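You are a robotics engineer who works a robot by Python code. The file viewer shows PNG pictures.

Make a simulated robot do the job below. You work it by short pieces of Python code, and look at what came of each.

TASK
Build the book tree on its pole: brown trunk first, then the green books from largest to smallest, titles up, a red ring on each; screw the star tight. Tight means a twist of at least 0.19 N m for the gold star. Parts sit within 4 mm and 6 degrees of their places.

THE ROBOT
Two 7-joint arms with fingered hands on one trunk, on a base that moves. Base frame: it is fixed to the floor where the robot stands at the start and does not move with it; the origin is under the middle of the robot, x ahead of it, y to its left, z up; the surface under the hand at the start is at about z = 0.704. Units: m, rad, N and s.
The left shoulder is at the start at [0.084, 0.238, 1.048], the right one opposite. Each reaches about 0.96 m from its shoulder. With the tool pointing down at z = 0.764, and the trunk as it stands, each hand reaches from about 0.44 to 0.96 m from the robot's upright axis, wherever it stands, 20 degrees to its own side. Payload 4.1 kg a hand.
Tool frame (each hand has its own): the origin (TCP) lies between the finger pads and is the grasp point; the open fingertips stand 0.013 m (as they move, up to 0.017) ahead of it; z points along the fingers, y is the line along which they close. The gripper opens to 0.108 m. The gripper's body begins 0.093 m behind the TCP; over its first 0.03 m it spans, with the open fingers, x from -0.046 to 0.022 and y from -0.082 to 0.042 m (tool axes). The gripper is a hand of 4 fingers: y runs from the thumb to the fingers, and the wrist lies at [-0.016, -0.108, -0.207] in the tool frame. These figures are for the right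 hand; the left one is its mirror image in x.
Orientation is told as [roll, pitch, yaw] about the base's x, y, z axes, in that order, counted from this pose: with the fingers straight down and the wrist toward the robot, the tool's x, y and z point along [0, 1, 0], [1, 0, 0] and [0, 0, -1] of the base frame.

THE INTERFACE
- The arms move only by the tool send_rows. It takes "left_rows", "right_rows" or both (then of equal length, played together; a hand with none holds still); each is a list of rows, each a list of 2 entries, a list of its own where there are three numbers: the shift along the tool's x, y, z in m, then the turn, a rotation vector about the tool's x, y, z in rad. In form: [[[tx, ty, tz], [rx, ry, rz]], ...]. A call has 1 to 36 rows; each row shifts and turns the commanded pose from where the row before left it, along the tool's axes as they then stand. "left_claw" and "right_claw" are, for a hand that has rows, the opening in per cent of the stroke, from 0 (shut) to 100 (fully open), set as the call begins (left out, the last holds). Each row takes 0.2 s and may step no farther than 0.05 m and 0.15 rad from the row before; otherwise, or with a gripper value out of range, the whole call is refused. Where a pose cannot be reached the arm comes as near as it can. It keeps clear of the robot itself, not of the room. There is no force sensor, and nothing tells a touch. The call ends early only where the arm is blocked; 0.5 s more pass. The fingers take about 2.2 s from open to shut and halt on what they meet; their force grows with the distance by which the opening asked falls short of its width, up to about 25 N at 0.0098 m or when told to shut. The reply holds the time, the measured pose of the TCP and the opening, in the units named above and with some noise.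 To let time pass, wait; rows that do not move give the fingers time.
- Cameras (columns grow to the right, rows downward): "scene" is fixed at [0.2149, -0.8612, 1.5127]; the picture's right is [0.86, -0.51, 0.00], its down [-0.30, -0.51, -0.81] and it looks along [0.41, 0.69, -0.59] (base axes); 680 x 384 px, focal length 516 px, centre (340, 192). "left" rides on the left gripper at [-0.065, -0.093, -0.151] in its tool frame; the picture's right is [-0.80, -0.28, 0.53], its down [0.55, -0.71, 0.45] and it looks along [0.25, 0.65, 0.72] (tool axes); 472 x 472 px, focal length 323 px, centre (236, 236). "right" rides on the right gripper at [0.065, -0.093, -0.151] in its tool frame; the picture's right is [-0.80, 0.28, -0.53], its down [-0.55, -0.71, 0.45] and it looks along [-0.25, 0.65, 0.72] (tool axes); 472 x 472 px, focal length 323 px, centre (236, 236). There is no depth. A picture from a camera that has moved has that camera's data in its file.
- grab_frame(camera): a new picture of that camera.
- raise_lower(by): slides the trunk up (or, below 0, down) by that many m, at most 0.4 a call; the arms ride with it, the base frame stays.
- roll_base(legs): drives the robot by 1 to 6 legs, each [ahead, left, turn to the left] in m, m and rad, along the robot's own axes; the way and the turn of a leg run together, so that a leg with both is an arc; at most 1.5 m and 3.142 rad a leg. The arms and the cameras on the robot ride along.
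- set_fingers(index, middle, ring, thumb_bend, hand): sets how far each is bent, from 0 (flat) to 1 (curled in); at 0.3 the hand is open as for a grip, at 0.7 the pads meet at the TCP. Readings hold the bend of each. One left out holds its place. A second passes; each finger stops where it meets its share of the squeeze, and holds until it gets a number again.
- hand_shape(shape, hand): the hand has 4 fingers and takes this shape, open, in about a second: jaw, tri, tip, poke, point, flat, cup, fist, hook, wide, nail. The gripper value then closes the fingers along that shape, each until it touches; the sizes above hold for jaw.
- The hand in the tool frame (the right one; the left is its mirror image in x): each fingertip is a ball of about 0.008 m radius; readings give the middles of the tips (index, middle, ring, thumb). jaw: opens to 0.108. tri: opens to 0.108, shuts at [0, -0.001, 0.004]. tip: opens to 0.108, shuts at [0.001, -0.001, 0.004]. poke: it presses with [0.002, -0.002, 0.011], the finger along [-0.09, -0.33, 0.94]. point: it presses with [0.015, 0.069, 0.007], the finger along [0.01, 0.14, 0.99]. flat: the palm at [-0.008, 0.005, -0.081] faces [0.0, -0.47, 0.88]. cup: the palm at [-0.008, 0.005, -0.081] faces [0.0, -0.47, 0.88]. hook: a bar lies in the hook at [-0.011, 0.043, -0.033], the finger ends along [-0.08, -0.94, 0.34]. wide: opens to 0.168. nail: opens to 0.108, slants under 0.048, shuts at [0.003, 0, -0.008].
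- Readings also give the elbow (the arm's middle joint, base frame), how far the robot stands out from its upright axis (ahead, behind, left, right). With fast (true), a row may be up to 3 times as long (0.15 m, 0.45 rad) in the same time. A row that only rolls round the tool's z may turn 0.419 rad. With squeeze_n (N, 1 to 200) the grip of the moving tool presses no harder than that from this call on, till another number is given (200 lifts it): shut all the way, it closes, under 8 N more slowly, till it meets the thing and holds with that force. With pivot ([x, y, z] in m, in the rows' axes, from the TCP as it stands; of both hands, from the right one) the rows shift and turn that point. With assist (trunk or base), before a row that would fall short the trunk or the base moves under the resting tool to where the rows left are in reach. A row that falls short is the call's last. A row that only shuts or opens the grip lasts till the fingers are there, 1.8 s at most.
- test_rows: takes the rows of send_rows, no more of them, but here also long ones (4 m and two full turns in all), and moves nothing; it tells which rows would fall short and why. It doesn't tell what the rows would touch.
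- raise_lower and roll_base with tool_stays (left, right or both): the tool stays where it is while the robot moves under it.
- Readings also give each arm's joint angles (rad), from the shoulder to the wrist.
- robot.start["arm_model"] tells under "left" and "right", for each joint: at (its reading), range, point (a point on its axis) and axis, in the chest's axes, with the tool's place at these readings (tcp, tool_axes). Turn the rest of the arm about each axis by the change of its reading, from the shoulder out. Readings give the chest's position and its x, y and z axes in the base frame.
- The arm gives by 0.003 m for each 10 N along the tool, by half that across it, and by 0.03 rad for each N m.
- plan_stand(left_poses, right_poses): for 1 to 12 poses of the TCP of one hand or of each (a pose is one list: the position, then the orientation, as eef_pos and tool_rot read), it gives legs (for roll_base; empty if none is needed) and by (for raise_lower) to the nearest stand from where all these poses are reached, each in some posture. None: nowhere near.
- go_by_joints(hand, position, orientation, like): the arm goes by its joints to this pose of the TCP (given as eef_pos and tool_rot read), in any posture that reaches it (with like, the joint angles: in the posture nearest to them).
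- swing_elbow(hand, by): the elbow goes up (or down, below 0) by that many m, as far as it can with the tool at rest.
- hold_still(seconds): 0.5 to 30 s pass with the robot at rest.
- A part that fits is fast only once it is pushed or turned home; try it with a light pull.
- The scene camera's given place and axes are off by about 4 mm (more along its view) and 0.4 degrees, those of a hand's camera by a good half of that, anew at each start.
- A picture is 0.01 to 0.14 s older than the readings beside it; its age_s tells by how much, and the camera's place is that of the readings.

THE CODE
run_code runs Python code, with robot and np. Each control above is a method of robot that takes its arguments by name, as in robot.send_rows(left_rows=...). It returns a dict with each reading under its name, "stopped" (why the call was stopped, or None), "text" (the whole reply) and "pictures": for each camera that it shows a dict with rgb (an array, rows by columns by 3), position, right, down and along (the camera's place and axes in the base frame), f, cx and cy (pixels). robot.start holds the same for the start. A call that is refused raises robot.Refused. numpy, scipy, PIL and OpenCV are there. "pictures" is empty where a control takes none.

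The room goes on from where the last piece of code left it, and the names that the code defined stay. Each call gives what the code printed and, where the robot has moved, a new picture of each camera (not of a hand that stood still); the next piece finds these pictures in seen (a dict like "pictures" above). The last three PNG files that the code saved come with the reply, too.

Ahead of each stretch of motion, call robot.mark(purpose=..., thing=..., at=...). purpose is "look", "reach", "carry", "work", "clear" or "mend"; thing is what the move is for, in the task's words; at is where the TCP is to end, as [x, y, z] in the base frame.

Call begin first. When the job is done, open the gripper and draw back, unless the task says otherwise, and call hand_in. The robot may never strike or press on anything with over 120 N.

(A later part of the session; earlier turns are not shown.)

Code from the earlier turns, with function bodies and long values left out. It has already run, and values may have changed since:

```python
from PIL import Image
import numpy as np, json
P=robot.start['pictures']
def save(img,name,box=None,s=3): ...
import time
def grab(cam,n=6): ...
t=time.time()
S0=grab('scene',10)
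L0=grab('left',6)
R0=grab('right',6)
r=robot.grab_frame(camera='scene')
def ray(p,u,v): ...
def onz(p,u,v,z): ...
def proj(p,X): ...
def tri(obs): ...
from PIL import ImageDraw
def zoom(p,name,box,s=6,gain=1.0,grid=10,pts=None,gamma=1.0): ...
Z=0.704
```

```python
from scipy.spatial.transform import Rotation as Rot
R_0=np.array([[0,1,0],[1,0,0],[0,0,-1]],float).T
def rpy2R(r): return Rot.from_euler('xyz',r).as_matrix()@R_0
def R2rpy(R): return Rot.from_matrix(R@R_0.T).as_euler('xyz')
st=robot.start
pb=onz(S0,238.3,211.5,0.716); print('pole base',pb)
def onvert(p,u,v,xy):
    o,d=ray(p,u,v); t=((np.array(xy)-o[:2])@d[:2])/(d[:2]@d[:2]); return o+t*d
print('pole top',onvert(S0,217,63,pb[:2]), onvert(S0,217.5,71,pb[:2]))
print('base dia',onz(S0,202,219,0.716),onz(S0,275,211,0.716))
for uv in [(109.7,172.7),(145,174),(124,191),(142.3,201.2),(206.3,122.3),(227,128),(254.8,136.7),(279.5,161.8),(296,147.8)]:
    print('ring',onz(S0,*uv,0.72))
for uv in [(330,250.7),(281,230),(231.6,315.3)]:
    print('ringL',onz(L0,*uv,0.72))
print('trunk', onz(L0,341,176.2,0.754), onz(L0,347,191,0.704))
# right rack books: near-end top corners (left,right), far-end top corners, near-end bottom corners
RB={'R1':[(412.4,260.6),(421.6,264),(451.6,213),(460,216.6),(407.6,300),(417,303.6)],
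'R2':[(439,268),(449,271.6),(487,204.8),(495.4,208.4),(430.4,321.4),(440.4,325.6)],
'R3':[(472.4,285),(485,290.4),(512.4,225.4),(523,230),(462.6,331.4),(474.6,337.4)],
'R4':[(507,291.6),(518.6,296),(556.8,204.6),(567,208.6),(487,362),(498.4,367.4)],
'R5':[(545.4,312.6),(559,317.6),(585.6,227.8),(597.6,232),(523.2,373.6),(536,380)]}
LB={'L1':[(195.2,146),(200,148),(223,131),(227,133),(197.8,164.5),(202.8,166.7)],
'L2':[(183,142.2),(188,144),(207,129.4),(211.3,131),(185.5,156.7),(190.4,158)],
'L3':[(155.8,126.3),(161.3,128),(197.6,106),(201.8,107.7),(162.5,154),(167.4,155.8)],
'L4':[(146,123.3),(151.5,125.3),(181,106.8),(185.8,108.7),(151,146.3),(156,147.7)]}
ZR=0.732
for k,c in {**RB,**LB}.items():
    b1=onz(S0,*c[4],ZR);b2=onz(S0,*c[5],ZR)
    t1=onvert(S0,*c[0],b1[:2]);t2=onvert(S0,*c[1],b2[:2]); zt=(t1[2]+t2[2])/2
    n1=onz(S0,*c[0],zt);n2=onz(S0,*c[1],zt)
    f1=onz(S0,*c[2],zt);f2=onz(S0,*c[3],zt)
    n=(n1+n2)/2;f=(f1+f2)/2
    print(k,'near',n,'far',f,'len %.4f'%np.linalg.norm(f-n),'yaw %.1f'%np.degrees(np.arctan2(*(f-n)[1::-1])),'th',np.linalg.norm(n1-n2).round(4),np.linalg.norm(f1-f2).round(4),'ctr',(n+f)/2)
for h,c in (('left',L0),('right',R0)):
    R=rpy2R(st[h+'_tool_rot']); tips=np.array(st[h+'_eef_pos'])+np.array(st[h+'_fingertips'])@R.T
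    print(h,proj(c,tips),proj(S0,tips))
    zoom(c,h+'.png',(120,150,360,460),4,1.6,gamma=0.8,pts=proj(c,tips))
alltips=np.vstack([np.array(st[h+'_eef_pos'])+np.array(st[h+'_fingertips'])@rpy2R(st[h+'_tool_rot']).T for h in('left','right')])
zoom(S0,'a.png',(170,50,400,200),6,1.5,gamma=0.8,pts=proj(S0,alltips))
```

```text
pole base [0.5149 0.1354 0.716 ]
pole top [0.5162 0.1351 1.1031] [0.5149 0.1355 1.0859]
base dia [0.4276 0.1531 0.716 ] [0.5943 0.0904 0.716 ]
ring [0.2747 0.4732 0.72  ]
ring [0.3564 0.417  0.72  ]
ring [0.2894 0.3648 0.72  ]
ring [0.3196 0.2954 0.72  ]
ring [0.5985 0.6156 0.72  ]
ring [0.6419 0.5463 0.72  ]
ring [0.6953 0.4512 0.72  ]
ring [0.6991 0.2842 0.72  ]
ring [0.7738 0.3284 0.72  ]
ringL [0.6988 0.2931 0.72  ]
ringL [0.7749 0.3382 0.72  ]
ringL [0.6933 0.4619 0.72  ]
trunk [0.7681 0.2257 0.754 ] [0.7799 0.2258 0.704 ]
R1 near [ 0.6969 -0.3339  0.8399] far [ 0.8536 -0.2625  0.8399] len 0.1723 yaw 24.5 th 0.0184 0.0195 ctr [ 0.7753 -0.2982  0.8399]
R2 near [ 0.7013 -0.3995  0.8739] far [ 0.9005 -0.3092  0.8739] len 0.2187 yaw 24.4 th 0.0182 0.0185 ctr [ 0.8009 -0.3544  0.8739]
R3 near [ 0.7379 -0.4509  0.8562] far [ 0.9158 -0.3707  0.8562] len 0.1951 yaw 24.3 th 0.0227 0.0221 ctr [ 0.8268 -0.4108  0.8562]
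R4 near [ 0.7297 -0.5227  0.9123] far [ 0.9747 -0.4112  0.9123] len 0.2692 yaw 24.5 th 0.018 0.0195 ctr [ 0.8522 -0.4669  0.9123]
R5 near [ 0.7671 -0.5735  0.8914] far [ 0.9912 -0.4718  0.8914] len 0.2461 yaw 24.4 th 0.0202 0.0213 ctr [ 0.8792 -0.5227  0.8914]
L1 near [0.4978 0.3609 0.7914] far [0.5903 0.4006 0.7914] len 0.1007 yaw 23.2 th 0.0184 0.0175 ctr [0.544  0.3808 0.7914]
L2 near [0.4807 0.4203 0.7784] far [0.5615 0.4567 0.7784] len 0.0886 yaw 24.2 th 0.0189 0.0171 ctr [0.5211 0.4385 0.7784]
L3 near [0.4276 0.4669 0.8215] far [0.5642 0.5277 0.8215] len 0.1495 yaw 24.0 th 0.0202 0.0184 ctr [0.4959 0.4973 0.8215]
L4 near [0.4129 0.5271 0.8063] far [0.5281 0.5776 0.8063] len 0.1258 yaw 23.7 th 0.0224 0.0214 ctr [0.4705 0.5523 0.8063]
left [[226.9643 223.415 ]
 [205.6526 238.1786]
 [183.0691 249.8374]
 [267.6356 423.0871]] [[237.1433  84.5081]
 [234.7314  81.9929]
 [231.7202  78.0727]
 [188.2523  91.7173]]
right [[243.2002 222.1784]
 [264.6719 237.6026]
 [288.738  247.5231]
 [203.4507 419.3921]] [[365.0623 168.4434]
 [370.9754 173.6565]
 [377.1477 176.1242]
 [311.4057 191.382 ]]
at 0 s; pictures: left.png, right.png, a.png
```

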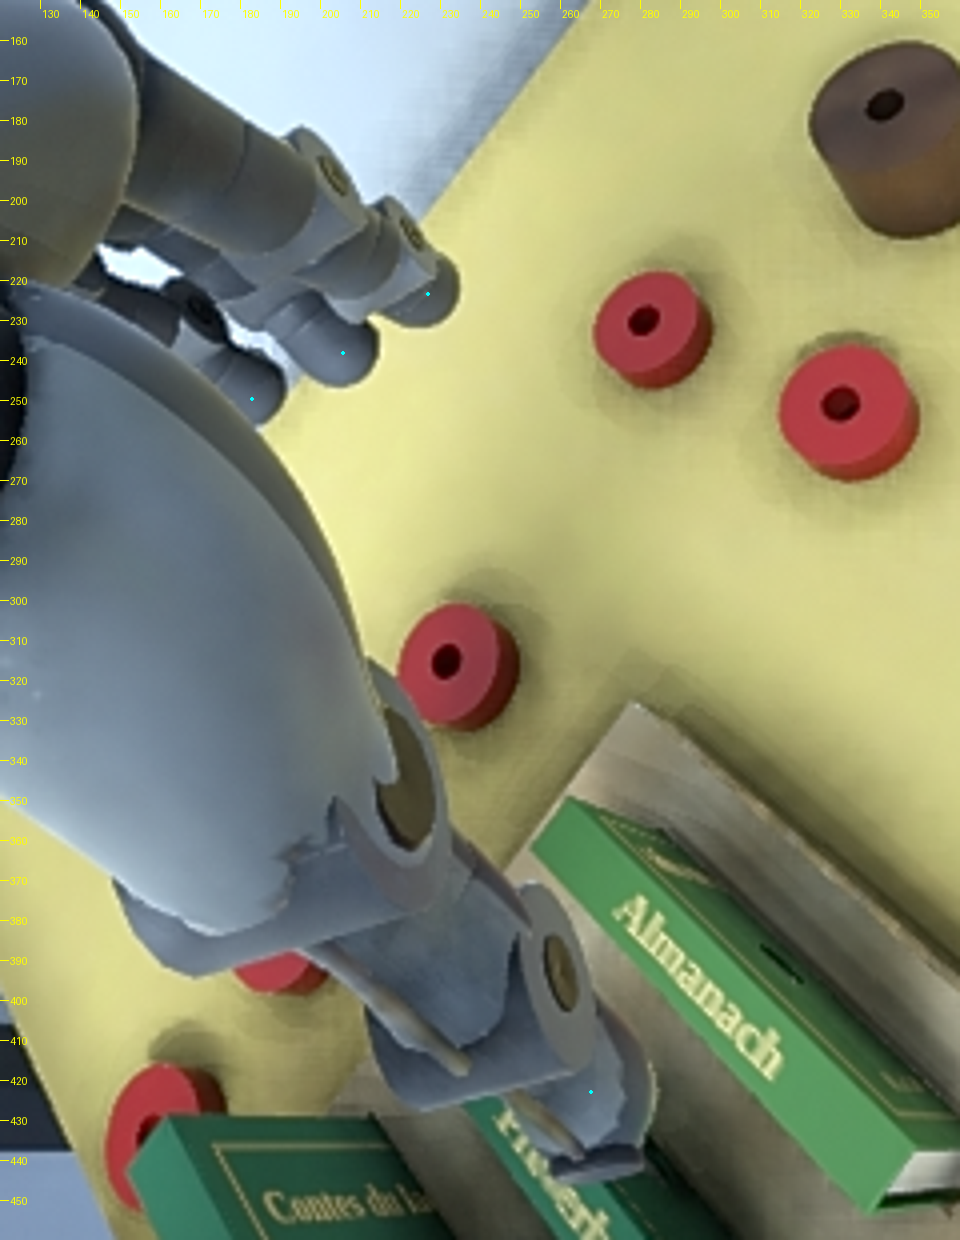

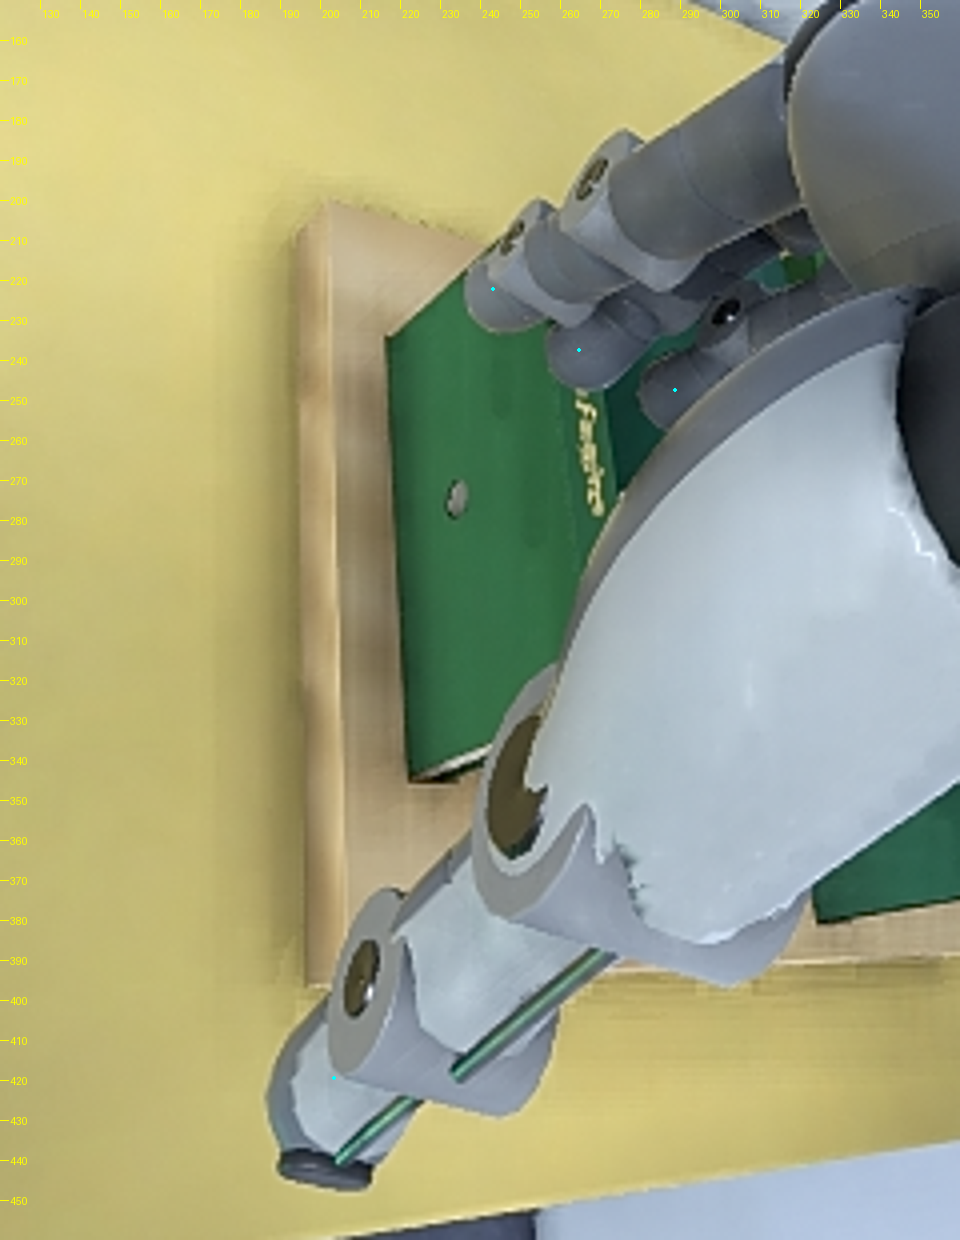

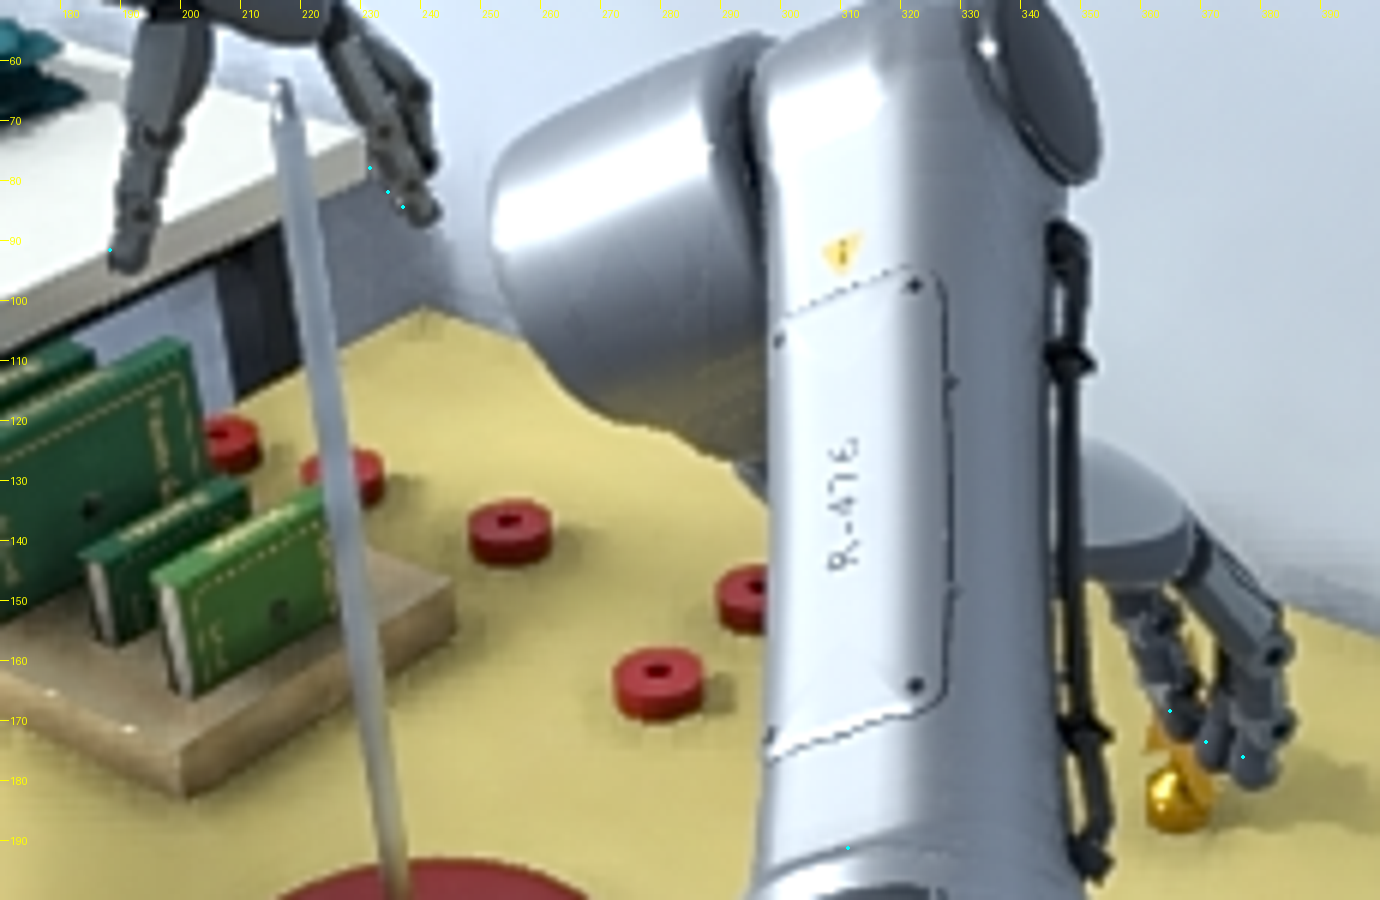

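```python
AM=robot.start['arm_model']
def _prep(h):
    m=AM[h]; return dict(q0=np.array(m['at']),lim=np.array(m['range']),P=np.array(m['point']),A=np.array(m['axis'])/np.linalg.norm(m['axis'],axis=1)[:,None],tcp=np.array(m['tcp']),R=np.array(m['tool_axes']).T)
MD={h:_prep(h) for h in('left','right')}
def rod(a,t):
    K=np.array([[0,-a[2],a[1]],[a[2],0,-a[0]],[-a[1],a[0],0]]); return np.eye(3)+np.sin(t)*K+(1-np.cos(t))*K@K
def fk(h,q):
    m=MD[h];R=np.eye(3);t=np.zeros(3);Ps=[];As=[]
    for i in range(7):
        Ps.append(R@m['P'][i]+t);As.append(R@m['A'][i])
        Ri=rod(m['A'][i],q[i]-m['q0'][i]); t=t+R@(m['P'][i]-Ri@m['P'][i]); R=R@Ri
    return R@m['tcp']+t,R@m['R'],np.array(Ps),np.array(As)
def ik(h,p,R,q,it=60,qref=None,w=0.0):
    m=MD[h];q=np.array(q,float);lim=m['lim']
    for k in range(it):
        pc,Rc,Ps,As=fk(h,q)
        e=np.r_[p-pc,0.3*Rot.from_matrix(R@Rc.T).as_rotvec()]
        if np.linalg.norm(e)<2e-4 and (w==0 or k>5): break
        J=np.vstack([np.cross(As,pc-Ps).T,0.3*As.T])
        Ji=J.T@np.linalg.inv(J@J.T+1e-4*np.eye(6))
        dq=Ji@e
        if w:
            mid=lim.mean(1);hw=(lim[:,1]-lim[:,0])/2; u=(q-mid)/hw
            g=-u**5
            if qref is not None: g=g+0.1*(qref-q)
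            dq+=w*(np.eye(7)-Ji@J)@g*(k<5)
        s=np.abs(dq).max()
        if s>0.3:dq*=0.3/s
        q=np.clip(q+dq,lim[:,0]+0.01,lim[:,1]-0.01)
    return q,np.linalg.norm(e)
def margin(h,q):
    l=MD[h]['lim'];return np.minimum(q-l[:,0],l[:,1]-q)
for h in MD:
    q=MD[h]['q0'].copy()
    for e in (0.035,0.5,1,1.5,2,2.3,2.51):
        q[3]=e;p,R,Ps,As=fk(h,q);print(h,e,np.linalg.norm(Ps[5]-Ps[1]).round(3),end=' | ')
    print()
print(robot.test_rows(left_rows=[[[0,0,0.05],[0,0,0]],[[0,0,0],[0,0,1.9]]]))
ps=[robot.grab_frame(camera='left')['pictures']['left'] for i in range(3)]
for p in ps: print(p['position'],p['along'],p['age_s'])
print([m for m in dir(robot) if not m.startswith('_')])
```

```text
left 0.035 0.718 | left 0.5 0.725 | left 1 0.689 | left 1.5 0.611 | left 2 0.495 | left 2.3 0.41 | left 2.51 0.345 | 
right 0.035 0.716 | right 0.5 0.693 | right 1 0.628 | right 1.5 0.524 | right 2 0.389 | right 2.3 0.296 | right 2.51 0.228 | 
{'stopped': None, 'text': 'every row is in reach\nleft fingertips at the last pose, as now bent (base frame): [[0.529, 0.285, 0.905], [0.547, 0.278, 0.905], [0.564, 0.272, 0.909], [0.584, 0.395, 0.907]]', 'every row is in reach': '', 'left fingertips at the last pose, as now bent (base frame)': [[0.529, 0.285, 0.905], [0.547, 0.278, 0.905], [0.564, 0.272, 0.909], [0.584, 0.395, 0.907]], 'pictures': {}}
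[0.4661 0.2752 1.1097] [ 0.6486  0.2483 -0.7195] 0.035
[0.4661 0.2752 1.1097] [ 0.6486  0.2483 -0.7195] 0.035
[0.4661 0.2752 1.1097] [ 0.6486  0.2483 -0.7195] 0.035
['Refused', 'start']
at 0 s; pictures: scene
```

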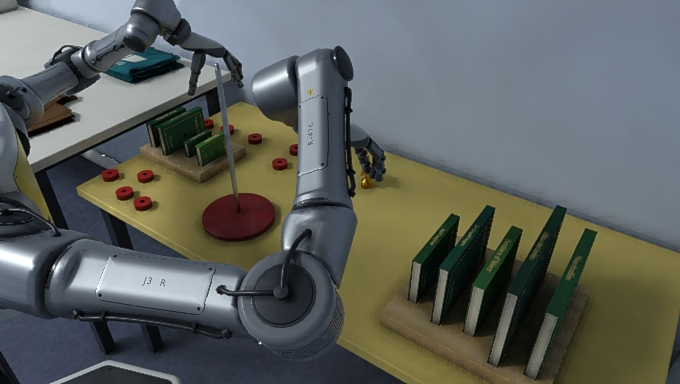

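```python
TH=np.radians(24.3)
A_=np.array([np.cos(TH),np.sin(TH),0]);B_=np.array([-np.sin(TH),np.cos(TH),0]);Z_=np.array([0,0,1.])
RT=np.stack([A_,B_,Z_],1)
def Rz(t): return rod(Z_,t)
def W(a,b,z): return a*A_+b*B_+z*Z_
def T(p): return RT.T@np.array(p)
def Rdown(yaw,tilt=0,pitch=0):
    # yaw rel. to table; tilt about tool y
    return Rz(TH+yaw)@R_0@rod(np.array([0,1.,0]),tilt)@rod(np.array([1.,0,0]),pitch)
def Rflat(d):
    z=Rz(TH+d)@np.array([1.,0,0]);y=-Z_;return np.stack([np.cross(y,z),y,z],1)
POLE=np.array([0.514,0.143,0])
books={'R4':(0.8522,-0.4669,0.9123,0.269),'R5':(0.8792,-0.5227,0.8914,0.246),'R2':(0.8009,-0.3544,0.8739,0.219),'R3':(0.8268,-0.4108,0.8562,0.195),'R1':(0.7753,-0.2982,0.8399,0.172),
'L3':(0.4959,0.4973,0.8215,.149),'L4':(0.4705,0.5523,0.8063,.126),'L1':(0.544,0.3808,0.7914,.101),'L2':(0.5211,0.4385,0.7784,.088)}
rings=np.array([[0.2747,0.4732],[0.3564,0.417],[0.2894,0.3648],[0.3196,0.2954],[0.5985,0.6156],[0.6419,0.5463],[0.6953,0.4512],[0.6991,0.2842],[0.7738,0.3284]])
print([T(np.r_[r,0])[:2] for r in rings]); print(T(POLE),T([0.775,0.226,0]),T([0.863,0.085,0]))
print(Rdown(0,0.55)[:,2]@RT, 'left tool z in table axes with tilt +0.55')
rng=np.random.default_rng(0)
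def chestpose(s):
    return W(s[0],s[1],1.0455+s[3])+Rz(TH+s[2])@np.array([0.004,0,0]),Rz(TH+s[2])
def allsol(h,p,R,s,n=12):
    c,Rc=chestpose(s);pc=Rc.T@(p-c);Rr=Rc.T@R;out=[]
    lim=MD[h]['lim']
    for i in range(n):
        q=rng.uniform(lim[:,0],lim[:,1]);q[:4]=np.array([0.9,1.0,-0.4,1.8])+rng.normal(0,0.4,4)
        q,e=ik(h,pc,Rr,q,40)
        if e<1e-3:
            for k in range(6): q,e=ik(h,pc,Rr,q,20,w=0.3)
            if e<1e-3: out.append(q)
    return out
def show(h,name,p,R,s,n=12):
    o=allsol(h,p,R,s,n);c,Rc=chestpose(s)
    print(name,len(o))
    for sg in(1,-1):
        oo=[q for q in o if q[5]*sg>0]
        if oo:
            q=max(oo,key=lambda q:margin(h,q).min())
            print('    ',q.round(2),'m %.2f'%margin(h,q).min(),'elbow',T(c+Rc@fk(h,q)[2][3]).round(2))
s=(-0.03,-0.22,0,0.12)
t=time.time()
for k in('R5','R1'):
    b=books[k];show('right',k,np.array([b[0],b[1],b[2]-0.04]),Rdown(np.pi/2),s)
for d in(0,0.5,1.0,1.5):
    for z in(1.14,0.8):
        R=Rflat(d);show('right','place %.1f %.2f'%(d,z),POLE+z*Z_-0.06*R[:,2],R,s)
print(time.time()-t)
```

```text
[array([0.4451, 0.3182]), array([0.4964, 0.2334]), array([0.4139, 0.2134]), array([0.4128, 0.1377]), array([0.7988, 0.3148]), array([0.8098, 0.2337]), array([0.8194, 0.1251]), array([ 0.7541, -0.0287]), array([ 0.8404, -0.0191])]
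[ 0.5273 -0.0812  0.    ] [ 0.7993 -0.1129  0.    ] [ 0.8215 -0.2777  0.    ]
[ 0.      0.5227 -0.8525] left tool z in table axes with tilt +0.55
R5 0
R1 10
     [ 0.92  1.14 -1.25  1.1  -0.85  1.18  1.42] m 0.83 elbow [ 0.28 -0.76  1.1 ]
     [ 0.83  1.14 -0.9   1.47  1.98 -1.22 -1.27] m 0.79 elbow [ 0.27 -0.76  1.09]
place 0.0 1.14 7
     [ 2.32  0.27 -1.58  1.82 -1.81  1.44  2.09] m 0.57 elbow [ 0.34 -0.33  1.43]
     [ 2.3   0.3  -1.68  2.21  1.23 -1.47 -0.68] m 0.30 elbow [ 0.34 -0.34  1.43]
place 0.0 0.80 6
     [ 1.64 -0.15 -1.9   1.59 -2.43  1.54  2.36] m 0.25 elbow [ 0.39 -0.27  1.14]
     [ 0.37 -0.12 -1.3   1.61 -0.59 -1.63 -1.81] m 0.28 elbow [ 0.18 -0.38  0.81]
place 0.5 1.14 6
     [ 2.01  0.6  -1.39  2.16 -2.11  1.28  1.7 ] m 0.36 elbow [ 0.4  -0.48  1.38]
     [ 2.1   0.63 -1.75  2.47  0.73 -1.23 -1.02] m 0.04 elbow [ 0.38 -0.49  1.4 ]
place 0.5 0.80 3
     [ 0.64  0.33 -1.51  1.98 -0.25 -1.34 -1.8 ] m 0.53 elbow [ 0.29 -0.53  0.87]
place 1.0 1.14 10
     [ 1.38  0.79 -0.9   2.12 -1.95  1.09  0.67] m 0.40 elbow [ 0.41 -0.62  1.18]
     [ 2.11  0.93 -2.04  2.39  0.31 -0.48 -1.28] m 0.13 elbow [ 0.34 -0.6   1.4 ]
place 1.0 0.80 10
     [ 0.35  0.39 -0.69  1.88 -2.48  0.94 -0.13] m 0.38 elbow [ 0.2  -0.58  0.83]
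     [ 1.06  0.66 -1.84  1.98 -0.23 -0.66 -1.6 ] m 0.53 elbow [ 0.38 -0.61  1.03]
place 1.5 1.14 8
     [ 1.23  0.81 -0.87  1.77 -1.32  0.99 -0.4 ] m 0.74 elbow [ 0.39 -0.64  1.14]
     [ 2.04  0.99 -1.78  2.12  2.4  -0.28  2.66] m 0.35 elbow [ 0.34 -0.62  1.39]
place 1.5 0.80 12
     [ 0.77  0.64 -1.14  1.5  -1.4   0.64 -0.98] m 1.01 elbow [ 0.32 -0.63  0.95]
     [ 0.34  0.17 -0.47  1.87  0.99 -1.37  2.42] m 0.57 elbow [ 0.2  -0.5   0.81]
3.3917698860168457
at 0 s; pictures: none, as the robot has not moved
```

```python
s=(0.0,-0.26,0,0.10)
for k in('R4','R5','R1'):
    b=books[k];show('right',k,np.array([b[0],b[1],b[2]-0.04]),Rdown(np.pi/2),s)
for k in('L3','L4','L1'):
    b=books[k];show('left',k,np.array([b[0],b[1],b[2]-0.025]),Rdown(np.pi/2),s)
for d in(0,-0.5,-1.0,-1.5):
    for z in(1.14,0.95):
        R=Rflat(d);show('left','place %.1f %.2f'%(d,z),POLE+z*Z_-0.04*R[:,2],R,s,8)
for yaw in(0,-0.5,-1.0):
    for z in(1.14,0.75):
        show('left','ring on pole %.1f %.2f'%(yaw,z),POLE+z*Z_,Rdown(yaw,-0.55),s,8)
for i in(0,3,4,7,8):
    for yaw in(0.5,0,-0.5):
        show('left','ring %d %.1f'%(i,yaw),np.r_[rings[i],0.715],Rdown(yaw,-0.55),s,8)
```

```text
R4 7
     [ 0.97  1.34 -1.27  0.94 -0.74  1.47  1.21] m 0.54 elbow [ 0.28 -0.83  1.13]
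     [ 0.86  1.33 -0.81  1.28  2.15 -1.5  -1.49] m 0.51 elbow [ 0.26 -0.84  1.12]
R5 6
     [ 0.99  1.24 -1.37  0.61 -0.68  1.6   1.01] m 0.40 elbow [ 0.3  -0.81  1.11]
     [ 0.85  1.24 -0.73  0.99  2.06 -1.65 -1.67] m 0.36 elbow [ 0.29 -0.82  1.1 ]
R1 9
     [ 1.    1.23 -1.39  1.35 -0.8   1.03  1.52] m 0.98 elbow [ 0.3  -0.81  1.11]
     [ 0.81  1.2  -0.9   1.7   1.95 -1.14 -1.1 ] m 0.82 elbow [ 0.29 -0.82  1.08]
L3 7
     [ 1.36  1.11 -1.74  1.18 -1.91  1.37 -1.1 ] m 0.64 elbow [0.37 0.24 1.17]
     [ 1.04  1.13 -1.35  1.56  0.96 -1.62  2.31] m 0.38 elbow [0.34 0.27 1.1 ]
L4 10
     [ 1.23  1.14 -1.59  1.06 -1.99  1.32 -1.24] m 0.68 elbow [0.35 0.26 1.15]
     [ 1.07  1.17 -1.48  1.45  1.   -1.45  2.24] m 0.55 elbow [0.33 0.27 1.11]
L1 8
     [ 1.4   0.92 -1.78  1.26 -1.88  1.45 -0.85] m 0.55 elbow [0.42 0.18 1.16]
     [ 1.16  0.96 -1.53  1.65  1.05 -1.68  2.59] m 0.32 elbow [0.39 0.21 1.1 ]
place 0.0 1.14 0
place 0.0 0.95 0
place -0.5 1.14 2
     [ 0.82  1.47 -0.26  2.45 -1.76  1.18  0.77] m 0.06 elbow [0.22 0.34 1.17]
place -0.5 0.95 2
     [ 0.12  0.88 -0.04  2.48 -2.28  1.28  0.34] m 0.03 elbow [0.14 0.27 0.9 ]
place -1.0 1.14 6
     [ 0.45  1.33 -0.01  2.13 -1.3   1.14 -0.23] m 0.39 elbow [0.2  0.34 1.08]
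place -1.0 0.95 5
     [ 0.09  1.07 -0.09  2.12 -1.58  1.   -0.51] m 0.40 elbow [0.13 0.31 0.96]
place -1.5 1.14 5
     [ 0.74  1.41 -0.51  1.79 -0.8   1.25 -1.03] m 0.72 elbow [0.23 0.33 1.14]
     [ 0.81  1.53 -0.4   2.08  2.41 -1.14  2.4 ] m 0.43 elbow [0.21 0.34 1.18]
place -1.5 0.95 5
     [ 0.39  1.17 -0.44  1.75 -1.07  1.18 -1.22] m 0.76 elbow [0.2  0.32 1.01]
     [ 0.76  1.49 -0.86  2.1   2.3  -0.82  2.07] m 0.41 elbow [0.21 0.34 1.15]
ring on pole 0.0 1.14 4
     [ 0.98  1.37 -0.44  2.44  1.41 -1.24  1.54] m 0.07 elbow [0.27 0.32 1.17]
ring on pole 0.0 0.75 7
     [ 0.55  1.16 -0.92  1.97 -2.35  0.6  -1.88] m 0.51 elbow [0.24 0.3  1.02]
     [ 0.27  0.99 -0.83  2.18  0.39 -0.79  1.41] m 0.33 elbow [0.18 0.28 0.93]
ring on pole -0.5 1.14 6
     [ 0.95  1.16 -0.35  1.8  -1.33  1.36 -2.65] m 0.35 elbow [0.32 0.28 1.11]
     [ 0.99  1.3  -0.39  2.2   1.84 -1.19  0.84] m 0.32 elbow [0.28 0.31 1.16]
ring on pole -0.5 0.75 4
     [ 1.06  1.22 -1.83  1.9   0.05  0.03  1.89] m 0.62 elbow [0.31 0.29 1.11]
     [ 0.19  0.6  -0.27  2.04  1.1  -1.25  0.28] m 0.47 elbow [0.18 0.19 0.84]
ring on pole -1.0 1.14 5
     [ 1.85  1.37 -1.84  1.67 -0.37  1.07  2.58] m 0.42 elbow [0.29 0.26 1.31]
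     [ 1.18  1.22 -0.57  1.9   2.23 -1.36  0.23] m 0.61 elbow [0.33 0.28 1.18]
ring on pole -1.0 0.75 6
     [ 1.08  1.08 -1.73  1.51 -0.45  0.66  2.09] m 0.83 elbow [0.35 0.25 1.09]
     [ 0.68  1.   -0.9   1.8   1.83 -0.95 -0.23] m 0.71 elbow [0.29 0.26 1.  ]
ring 0 0.5 5
     [ 0.51  1.72 -1.45  1.88  2.23  0.27  0.19] m 0.63 elbow [0.13 0.36 1.18]
     [ 0.51  1.69 -1.46  1.54 -2.14 -0.27 -1.69] m 0.72 elbow [0.13 0.36 1.17]
ring 0 0.0 7
     [-0.01  1.52 -0.9   1.41  0.08  0.56  1.81] m 1.04 elbow [0.09 0.36 1.1 ]
     [-0.23  0.97  0.27  1.6   1.64 -1.05 -0.18] m 0.92 elbow [0.03 0.3  0.93]
ring 0 -0.5 5
     [ 0.06  1.17 -0.1   1.25  2.03 -1.31 -0.74] m 0.70 elbow [0.12 0.33 0.99]
ring 3 0.5 6
     [-0.49  1.04  0.05  2.03 -2.34  0.58 -2.12] m 0.48 elbow [-0.04  0.3   0.97]
     [-0.47  1.2  -0.42  2.16 -0.11 -0.53  1.96] m 0.35 elbow [-0.02  0.33  1.01]
ring 3 0.0 8
     [-0.24  1.47 -0.69  1.98 -0.    0.01  1.78] m 0.54 elbow [0.05 0.36 1.08]
     [ 0.82  1.63 -1.75  1.83 -2.25 -0.23 -1.93] m 0.61 elbow [0.17 0.35 1.17]
ring 3 -0.5 5
     [ 0.13  1.47 -0.95  1.66 -0.44  0.58  1.98] m 0.85 elbow [0.11 0.36 1.08]
     [-0.21  0.94  0.06  1.94  1.62 -1.15 -0.23] m 0.57 elbow [0.03 0.29 0.92]
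ring 4 0.5 0
ring 4 0.0 0
ring 4 -0.5 0
ring 7 0.5 6
     [ 0.91  0.89 -1.15  1.31 -2.47  0.62 -1.48] m 0.40 elbow [0.36 0.21 1.02]
     [ 0.54  0.63 -0.73  1.49  0.29 -0.86  1.56] m 1.02 elbow [0.29 0.17 0.89]
ring 7 0.0 4
     [ 1.35 -0.15  2.27  1.29  2.65  1.26  1.88] m 0.21 elbow [ 0.43 -0.13  1.02]
     [ 0.71  0.78 -0.88  1.38  1.06 -0.59  0.79] m 1.13 elbow [0.33 0.2  0.95]
ring 7 -0.5 4
     [ 0.87  0.48 -0.31  0.38 -1.57  1.15  2.34] m 0.34 elbow [0.4  0.1  0.96]
     [ 0.86  0.61 -0.63  0.9   1.65 -1.02 -0.3 ] m 0.87 elbow [0.38 0.14 0.97]
ring 8 0.5 4
     [ 0.88  0.67 -1.16  1.12  0.5  -0.57  1.76] m 1.07 elbow [0.38 0.15 0.97]
ring 8 0.0 5
     [ 1.15  0.62 -1.97  0.58  0.24  0.43  2.35] m 0.55 elbow [0.42 0.11 1.03]
     [ 0.88  0.49 -0.55  0.8   1.23 -0.75  0.22] m 0.76 elbow [0.4  0.09 0.96]
ring 8 -0.5 0
at 0 s; pictures: none, as the robot has not moved
```

```python
def cam_in_tool(p,pos,R):
    return dict(position=R.T@(p['position']-pos),right=R.T@p['right'],down=R.T@p['down'],along=R.T@p['along'],f=p['f'],cx=p['cx'],cy=p['cy'])
CT={}
for h,c in(('left',L0),('right',R0)):
    CT[h]=cam_in_tool(c,np.array(st[h+'_eef_pos']),rpy2R(st[h+'_tool_rot'])); print(CT[h])
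def onplane(p,u,v,n,d0):
    o,d=ray(p,u,v);n=np.array(n,float);return o+d*(d0-o@n)/(d@n)
for nm,uv,xs in(('PIP',(268,195),(0.019,0.023)),('DIP',(248,209),(0.017,0.02)),('thMCP',(248.5,346),(0.005,0.012,0.018)),('thIP',(210,394),(0.002,0.006,0.01))):
    print(nm,[onplane(CT['right'],*uv,[1,0,0],x) for x in xs])
Sl=cam_in_tool(S0,np.array(st['left_eef_pos']),rpy2R(st['left_tool_rot']))
zoom(S0,'a.png',(120,0,260,110),9,1.6,gamma=0.7)
for nm,uv in(('idx tip',(239.8,85)),('DIP',(237.3,80)),('PIP',(233.8,72)),('MCP',(226,57)),('thtip',(191,92)),('thIP',(193.5,85.5)),('thMCP',(195.5,72.5)),('thbase',(199,55))):
    print(nm,onplane(Sl,uv[0]-2.5,uv[1]-0.7,[1,0,0],-0.012))
```

```text
{'position': array([-0.0656, -0.0928, -0.1496]), 'right': array([-0.7964, -0.2833,  0.5343]), 'down': array([ 0.5506, -0.7049,  0.4472]), 'along': array([0.2498, 0.6503, 0.7175]), 'f': 323.2, 'cx': 236.0, 'cy': 236.0}
{'position': array([ 0.0644, -0.0936, -0.1513]), 'right': array([-0.7974,  0.2827, -0.5332]), 'down': array([-0.5492, -0.7062,  0.4468]), 'along': array([-0.2502,  0.6491,  0.7183]), 'f': 323.2, 'cx': 236.0, 'cy': 236.0}
PIP [array([ 0.019 ,  0.0405, -0.0448]), array([ 0.023 ,  0.0287, -0.0542])]
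DIP [array([ 0.017 ,  0.052 , -0.0173]), array([ 0.02  ,  0.0428, -0.0258])]
thMCP [array([ 0.005 , -0.0403, -0.0435]), array([ 0.012 , -0.0466, -0.0562]), array([ 0.018 , -0.052 , -0.0671])]
thIP [array([ 0.002 , -0.055 , -0.0168]), array([ 0.006 , -0.0575, -0.0254]), array([ 0.01  , -0.06  , -0.0341])]
idx tip [-0.012   0.0607  0.0024]
DIP [-0.012   0.0557 -0.0124]
PIP [-0.012   0.0493 -0.0352]
MCP [-0.012   0.0346 -0.0771]
thtip [-0.012  -0.0648 -0.0081]
thIP [-0.012  -0.056  -0.0231]
thMCP [-0.012  -0.0457 -0.0544]
thbase [-0.012  -0.0302 -0.0949]
at 0 s; pictures: a.png
```

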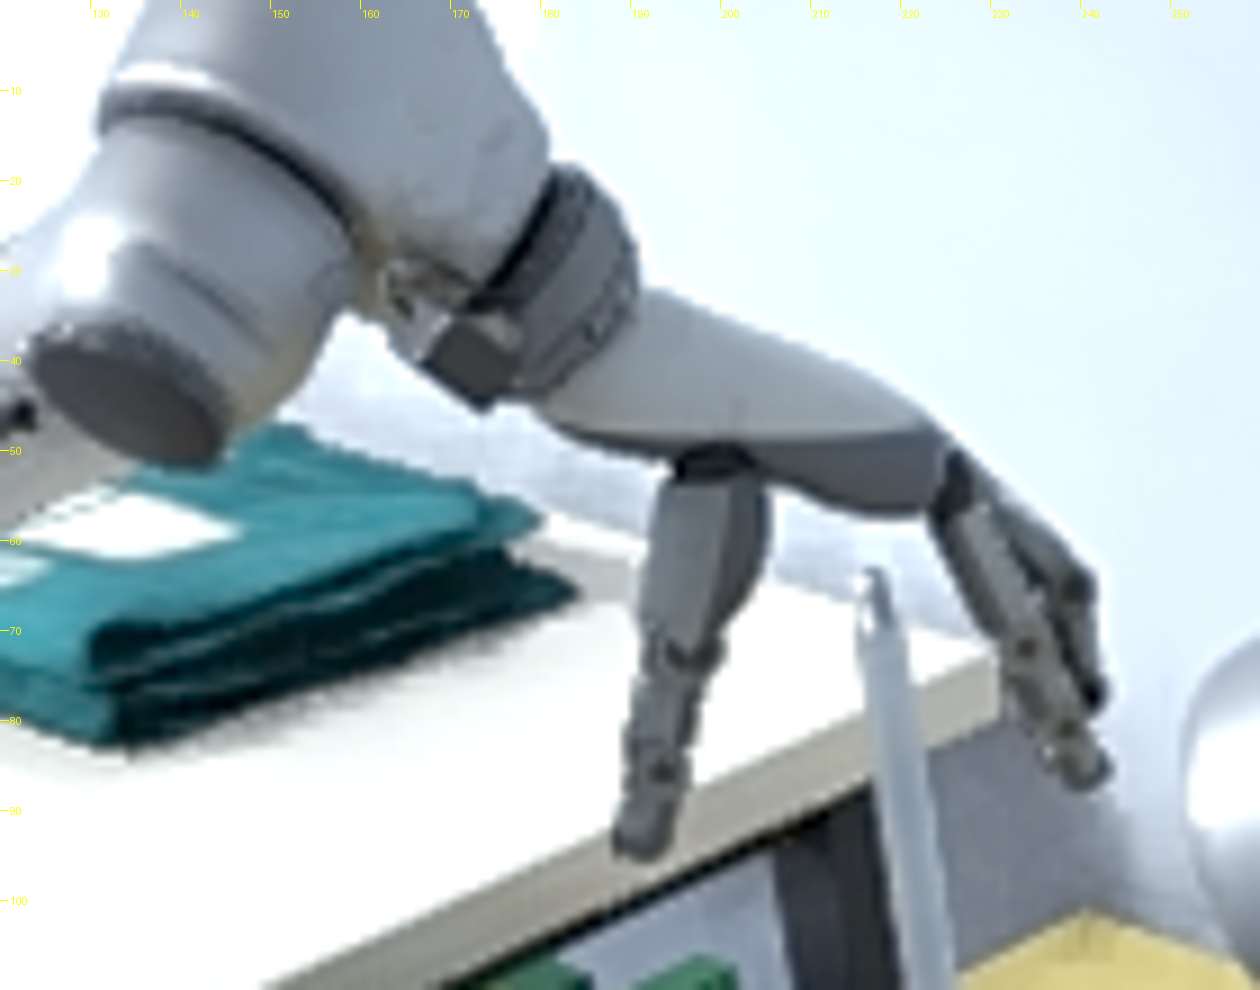

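```python
from scipy.interpolate import CubicSpline, PchipInterpolator
from scipy.spatial.transform import Slerp
LAST=dict(robot.start); LOG=[]; CMD={}
def meas(h,r=None):
    r=r or LAST; return np.array(r[h+'_eef_pos']),rpy2R(r[h+'_tool_rot'])
def rv(R): return Rot.from_matrix(R).as_rotvec()
def mR(v): return Rot.from_rotvec(v).as_matrix()
def dense(wps,blend=0.04,N=60):
    # wps: list of (p,R); polyline in pose space with rounded corners
    P=[];Q=[]
    for (p0,R0_),(p1,R1_) in zip(wps[:-1],wps[1:]):
        w=rv(R0_.T@R1_);L=max(np.linalg.norm(p1-p0),0.3*np.linalg.norm(w),1e-6);n=max(2,int(np.ceil(L/0.002)))
        for t in np.arange(n)/n: P.append(p0+t*(p1-p0));Q.append(Rot.from_matrix(R0_@mR(w*t)).as_quat())
    P.append(wps[-1][0]);Q.append(Rot.from_matrix(wps[-1][1]).as_quat())
    P=np.array(P);Q=np.array(Q)
    for i in range(1,len(Q)):
        if Q[i]@Q[i-1]<0:Q[i]*=-1
    k=int(blend/0.002);X=np.hstack([P,Q]);Y=X.copy();n=len(X)
    for i in range(n):
        m=min(k,i,n-1-i)
        if m>0:Y[i]=X[i-m:i+m+1].mean(0)
    return Y[:,:3],Y[:,3:]/np.linalg.norm(Y[:,3:],axis=1)[:,None]
def plan(wps,v=0.042,w=0.125,blend=0.04,n=None,ramp=2.0):
    P,Q=dense(wps,blend);Rr=Rot.from_quat(Q)
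    ds=np.maximum(np.linalg.norm(np.diff(P,axis=0),axis=1)/v,(Rr[:-1].inv()*Rr[1:]).magnitude()/w)
    S=np.r_[0,np.cumsum(ds+1e-9)]
    def prof(n):
        t=np.arange(n)+0.5;return np.minimum(1,np.minimum(t,n-t)/ramp+0.1)
    if n is None:
        n=1
        while prof(n).sum()<S[-1]:n+=1
    u=np.cumsum(prof(n));u=u/u[-1]*S[-1];u[-1]=S[-1]
    pp=np.stack([np.interp(u,S,P[:,i]) for i in range(3)],1);RR=Slerp(S,Rr)(u).as_matrix()
    return list(zip(pp,RR))
def torows(start,poses):
    rows=[];p,R=start
    for p1,R1 in poses:
        rows.append([[float(x) for x in R.T@(p1-p)],[float(x) for x in rv(R.T@R1)]]);p,R=p1,R1
    return rows
def chest(r=None):
    r=r or LAST; return np.array(r['chest position']),np.array(r['chest axes']).T
def segd(p,a,b):
    t=np.clip((p-a)@(b-a)/((b-a)@(b-a)),0,1);return np.linalg.norm(p-a-t*(b-a))
def simtrack(h,poses,q=None,ch=None,verbose=True,every=4):
    c,Rc=ch or chest();q=np.array(LAST[h+'_joint angles'] if q is None else q);worst=9;mm=9
    for i,(p,R) in enumerate(poses):
        q,e=ik(h,Rc.T@(p-c),Rc.T@R,q,30,w=0.03)
        _,_,Ps,As=fk(h,q);Pw=c+Ps@Rc.T
        fa=Pw[4]+((Pw[5]-Pw[4])@(Rc@As[4]))*(Rc@As[4])
        d=min(min(segd(POLE+z*Z_,Pw[3],fa),segd(POLE+z*Z_,fa,Pw[5])) for z in np.arange(0.72,1.11,0.03))
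        worst=min(worst,d);mm=min(mm,margin(h,q).min())
        if verbose and (i%every==0 or i==len(poses)-1): print(i,'tcp',T(p).round(2),q.round(2),'e%.3f'%e,'elb',T(Pw[3]).round(2),'wr',T(Pw[5]).round(2),'pole %.2f'%d)
    return q,worst,mm
s=(0.0,-0.26,0,0.0);ch=chestpose(s)
c0,Rc0=chest()
def ride(h):
    p,R=meas(h);return ch[0]+ch[1]@Rc0.T@(p-c0),ch[1]@Rc0.T@R
TRUNK=np.array([0.776,0.228,0.735])
for yaw in(-0.3,):
    Rg=Rdown(yaw,-0.55)
    ps=plan([ride('left'),(TRUNK+0.1*Z_,Rg),(TRUNK,Rg)]);q,_,_=simtrack('left',ps,ch=ch)
    Rp=Rdown(-0.6,-0.55)
    ps=plan([(TRUNK,Rg),(TRUNK+0.42*Z_,Rg),(POLE+1.16*Z_,Rp)]);q,_,_=simtrack('left',ps,q,ch=ch)
    ps=plan([(POLE+1.16*Z_,Rp),(POLE+0.75*Z_,Rp)]);q,_,_=simtrack('left',ps,q,ch=ch)
print(robot.test_rows(left_rows=[[[0,0,0],[0,0,0]]])['text'])
print(robot.test_rows(left_rows=[[[0,2,0],[0,0,0]]])['text'])
```

```text
0 tcp [0.57 0.07 0.96] [ 0.71  1.21 -0.26  2.29  1.14 -1.68  0.96] e0.000 elb [0.27 0.31 0.98] wr [0.46 0.09 1.16] pole 0.18
4 tcp [ 0.68 -0.02  0.9 ] [ 0.84  0.94 -0.46  1.92  1.11 -1.41  0.82] e0.000 elb [0.34 0.24 0.93] wr [0.59 0.07 1.09] pole 0.11
8 tcp [ 0.8  -0.11  0.82] [ 0.98  0.64 -0.53  1.32  1.27 -1.14  0.45] e0.000 elb [0.41 0.14 0.91] wr [0.73 0.04 0.99] pole 0.14
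11 tcp [ 0.8  -0.11  0.74] [ 0.91  0.56 -0.56  1.19  1.27 -1.02  0.31] e0.000 elb [0.4  0.12 0.88] wr [0.73 0.04 0.9 ] pole 0.13
0 tcp [ 0.8  -0.11  0.75] [ 0.92  0.57 -0.56  1.21  1.27 -1.04  0.33] e0.000 elb [0.4  0.12 0.88] wr [0.73 0.04 0.92] pole 0.13
4 tcp [ 0.8  -0.11  0.91] [ 1.1   0.67 -0.52  1.31  1.33 -1.24  0.5 ] e0.000 elb [0.43 0.13 0.96] wr [0.73 0.04 1.08] pole 0.14
8 tcp [ 0.8  -0.11  1.08] [ 1.4   0.71 -0.5   1.16  1.43 -1.42  0.54] e0.000 elb [0.45 0.12 1.07] wr [0.73 0.04 1.24] pole 0.15
12 tcp [ 0.7  -0.1   1.16] [ 1.4   0.87 -0.42  1.45  1.62 -1.56  0.68] e0.000 elb [0.42 0.17 1.09] wr [0.65 0.05 1.32] pole 0.20
16 tcp [ 0.54 -0.08  1.16] [ 1.23  1.1  -0.24  1.92  1.93 -1.56  0.82] e0.000 elb [0.36 0.25 1.08] wr [0.52 0.08 1.33] pole 0.26
17 tcp [ 0.53 -0.08  1.16] [ 1.22  1.13 -0.23  1.95  1.96 -1.56  0.82] e0.000 elb [0.35 0.26 1.08] wr [0.51 0.08 1.33] pole 0.27
0 tcp [ 0.53 -0.08  1.15] [ 1.19  1.14 -0.23  1.98  1.96 -1.53  0.82] e0.000 elb [0.34 0.26 1.07] wr [0.51 0.08 1.31] pole 0.26
4 tcp [ 0.53 -0.08  0.99] [ 0.83  1.15 -0.27  2.18  1.78 -1.31  0.72] e0.000 elb [0.3  0.29 0.99] wr [0.51 0.08 1.16] pole 0.17
8 tcp [ 0.53 -0.08  0.84] [ 0.55  1.07 -0.4   2.22  1.52 -1.13  0.57] e0.000 elb [0.25 0.29 0.91] wr [0.51 0.08 1.  ] pole 0.15
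11 tcp [ 0.53 -0.08  0.75] [ 0.43  1.   -0.49  2.15  1.4  -1.04  0.45] e0.000 elb [0.23 0.28 0.86] wr [0.51 0.08 0.92] pole 0.15
every row is in reach
left fingertips at the last pose, as now bent (base frame): [[0.618, 0.331, 0.955], [0.619, 0.35, 0.955], [0.619, 0.368, 0.959], [0.496, 0.347, 0.957]]
Traceback (most recent call last):
  File "code9", line 67, in <module>
    print(robot.test_rows(left_rows=[[[0,2,0],[0,0,0]]])['text'])
          ~~~~~~~~~~~~~~~^^^^^^^^^^^^^^^^^^^^^^^^^^^^^^^
Refused: 2 is not a number from -1.5 to 1.5
at 0 s; pictures: scene
```

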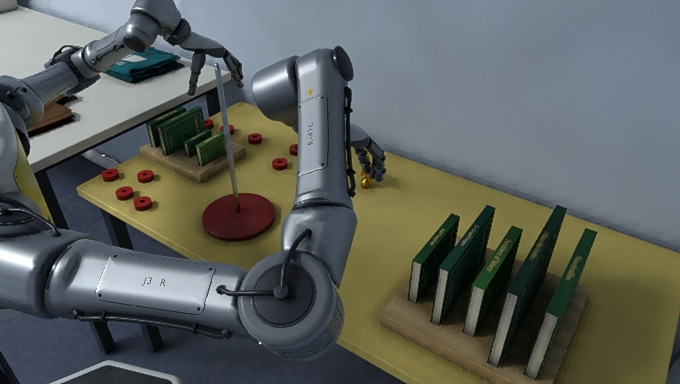

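```python
def upd(r,tag=''):
    global LAST
    LAST={**LAST,**{k:v for k,v in r.items() if k!='pictures'}};LOG.append((tag,{k:v for k,v in r.items() if k!='pictures'}))
    if r.get('stopped'): print('STOPPED:',r['stopped'])
    return r
def snap(cam,n=5):
    q=grab(cam,n);q['cam']=cam;q['state']=dict(LAST);return q
for q,c in((S0,'scene'),(L0,'left'),(R0,'right')): q['cam']=c;q['state']=dict(LAST)
th=TH;V=np.array([[np.sin(th)/th,-(1-np.cos(th))/th],[(1-np.cos(th))/th,np.sin(th)/th]])
vleg=np.linalg.solve(V,W(0,-0.26,0)[:2]);print(vleg)
s=(0.0,-0.26,0,0.10);ch=chestpose(s)
robot.mark(purpose='reach',thing='brown trunk',at=[float(x) for x in ride('left')[0]])
r=upd(robot.raise_lower(by=0.10),'raise')
r=upd(robot.roll_base(legs=[[float(vleg[0]),float(vleg[1]),float(th)]]),'base')
print(r['text'])
S1=snap('scene');L1=snap('left');R1=snap('right')
```

```text
[ 0.0551 -0.2561]
time_s: 4.1
left_eef_pos: [0.4772, 0.299, 1.0586]
left_tool_rot: [-0.001, 0.003, 0.426]
left_finger_gap: 0.1076
left_shape: jaw
left_bend: [0.3, 0.3, 0.3, 0.3]
left_fingertips: [[-0.0093, 0.0611, 0.0041], [0.0101, 0.0621, 0.0048], [0.0278, 0.0613, 0.0004], [0.0064, -0.0613, 0.0012]]
left_joint angles: [0.679, 1.22, -0.216, 2.339, 1.133, -1.714, 0.97]
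left_elbow: [0.1086, 0.387, 1.0766]
right_eef_pos: [0.7447, -0.1784, 1.0847]
right_tool_rot: [0.001, 0.003, 0.425]
right_finger_gap: 0.1077
right_shape: jaw
right_bend: [0.3, 0.3, 0.3, 0.3]
right_fingertips: [[0.0092, 0.0612, 0.0039], [-0.0104, 0.0614, 0.0043], [-0.0287, 0.0624, -0.0006], [-0.0072, -0.0609, 0.0012]]
right_joint angles: [1.251, 1.11, -0.667, 1.885, -1.965, 1.649, -2.225]
right_elbow: [0.6465, -0.5518, 1.173]
trunk travel left (down, up): [-0.65, 0.29]
robot x, y, heading: [0.1096, -0.2409, 0.426]
stands out: [0.686, 0.289, 0.654, 0.587]
chest position: [0.1113, -0.2389, 1.1475]
chest axes: [[0.9111, 0.4122, -0.0039], [-0.4122, 0.9111, 0.0002], [0.0036, 0.0014, 1.0]]
at 4 s; pictures: scene, right, left
```

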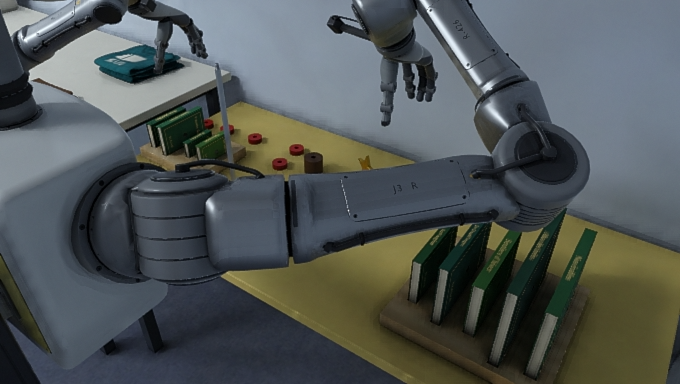

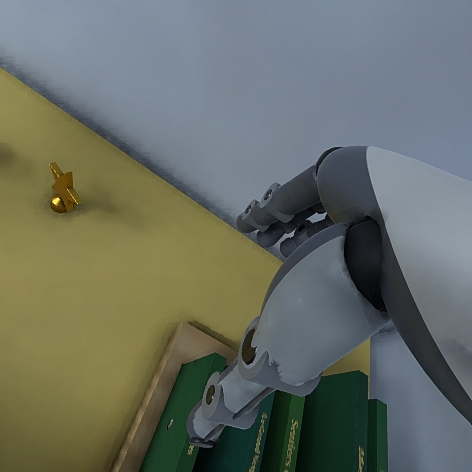

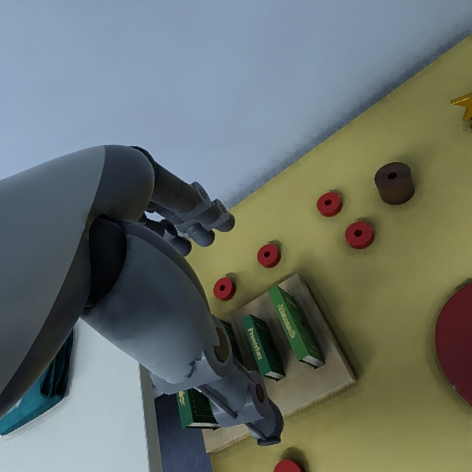

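```python
for h,c in(('left',L0),('left',L1),('right',R0),('right',R1)):
    k=cam_in_tool(c,*meas(h,c['state']));print(h,k['position'],k['right'],k['down'],k['along'])
import cv2
def darkblob(p,u,v,r=6,ch=0,frac=0.5):
    a=p['rgbf'][...,ch];u0,v0=int(round(u)),int(round(v))
    s=8;sub=a[max(v0-r,0):v0+r,max(u0-r,0):u0+r].astype(np.float32)
    big=cv2.resize(sub,None,fx=s,fy=s,interpolation=cv2.INTER_CUBIC)
    cu,cv_=int((u-max(u0-r,0))*s),int((v-max(v0-r,0))*s)
    loc=big[max(cv_-12,0):cv_+12,max(cu-12,0):cu+12];lo=np.percentile(loc,10);hi=np.percentile(big,70)
    m=(big<lo+frac*(hi-lo)).astype(np.uint8);n,lab,stt,cen=cv2.connectedComponentsWithStats(m)
    k=1+np.argmin([np.hypot(*(cen[i]-[cu,cv_])) for i in range(1,n)])
    cnt=max(cv2.findContours((lab==k).astype(np.uint8),cv2.RETR_EXTERNAL,cv2.CHAIN_APPROX_NONE)[0],key=len)
    e=cv2.fitEllipse(cnt)
    return (round((e[0][0]+0.5)/s+max(u0-r,0),2),round((e[0][1]+0.5)/s+max(v0-r,0),2)),(round(e[1][0]/s,2),round(e[1][1]/s,2))
for nm,c,uv,r_ in(('r7',L0,(330,250.7),9),('r8',L0,(281,230),8),('r6',L0,(231.6,315.3),8),('tr',L0,(341,176.2),9),
 ('r7',L1,(358,233),7),('r8',L1,(328.5,202),7),('r6',L1,(268,254),7),('r5',L1,(223,288),7),('tr',L1,(392,176),7),
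 ('r0',S0,(109.7,172.7),4),('r1',S0,(145,174),4),('r2',S0,(124,191),4),('r3',S0,(142.3,201.2),4),('r6',S0,(254.8,136.7),4),('r7',S0,(279.5,161.8),4),('r8',S1,(296,147.8),4),('r7',S1,(279.5,161.8),4)):
    print(nm,darkblob(c,*uv,r_))
zoom(S1,'a.png',(130,20,450,190),4.5,1.6,gamma=0.7)
zoom(L1,'b.png',(200,80,472,472),3.3,1.6,gamma=0.7)
zoom(R1,'c.png',(20,140,400,472),3.5,1.8,gamma=0.7)
```

```text
left [-0.0656 -0.0928 -0.1496] [-0.7964 -0.2833  0.5343] [ 0.5506 -0.7049  0.4472] [0.2498 0.6503 0.7175]
left [-0.0646 -0.0911 -0.1499] [-0.7979 -0.2836  0.532 ] [ 0.5495 -0.705   0.4483] [0.2479 0.65   0.7184]
right [ 0.0644 -0.0936 -0.1513] [-0.7974  0.2827 -0.5332] [-0.5492 -0.7062  0.4468] [-0.2502  0.6491  0.7183]
right [ 0.0642 -0.0952 -0.1511] [-0.7973  0.2836 -0.5327] [-0.5498 -0.7054  0.4473] [-0.249   0.6496  0.7184]
r7 ((330.24, 251.13), (8.54, 9.72))
r8 ((281.01, 230.25), (6.3, 8.05))
r6 ((231.77, 315.49), (6.95, 8.63))
tr ((341.28, 176.51), (7.19, 10.36))
r7 ((358.15, 233.28), (6.55, 7.78))
r8 ((328.01, 202.58), (5.13, 7.0))
r6 ((267.04, 254.43), (5.05, 5.93))
r5 ((222.38, 288.04), (4.34, 5.75))
tr ((392.28, 176.03), (6.12, 9.22))
r0 ((109.73, 172.96), (1.99, 4.19))
r1 ((144.99, 174.18), (2.18, 3.89))
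r2 ((123.95, 191.06), (2.35, 4.03))
r3 ((142.32, 201.38), (2.47, 4.56))
r6 ((254.66, 136.85), (1.98, 3.77))
r7 ((279.65, 161.83), (2.06, 4.01))
r8 ((296.45, 147.79), (2.06, 3.6))
r7 ((279.69, 161.84), (2.04, 4.05))
at 4 s; pictures: a.png, b.png, c.png
```

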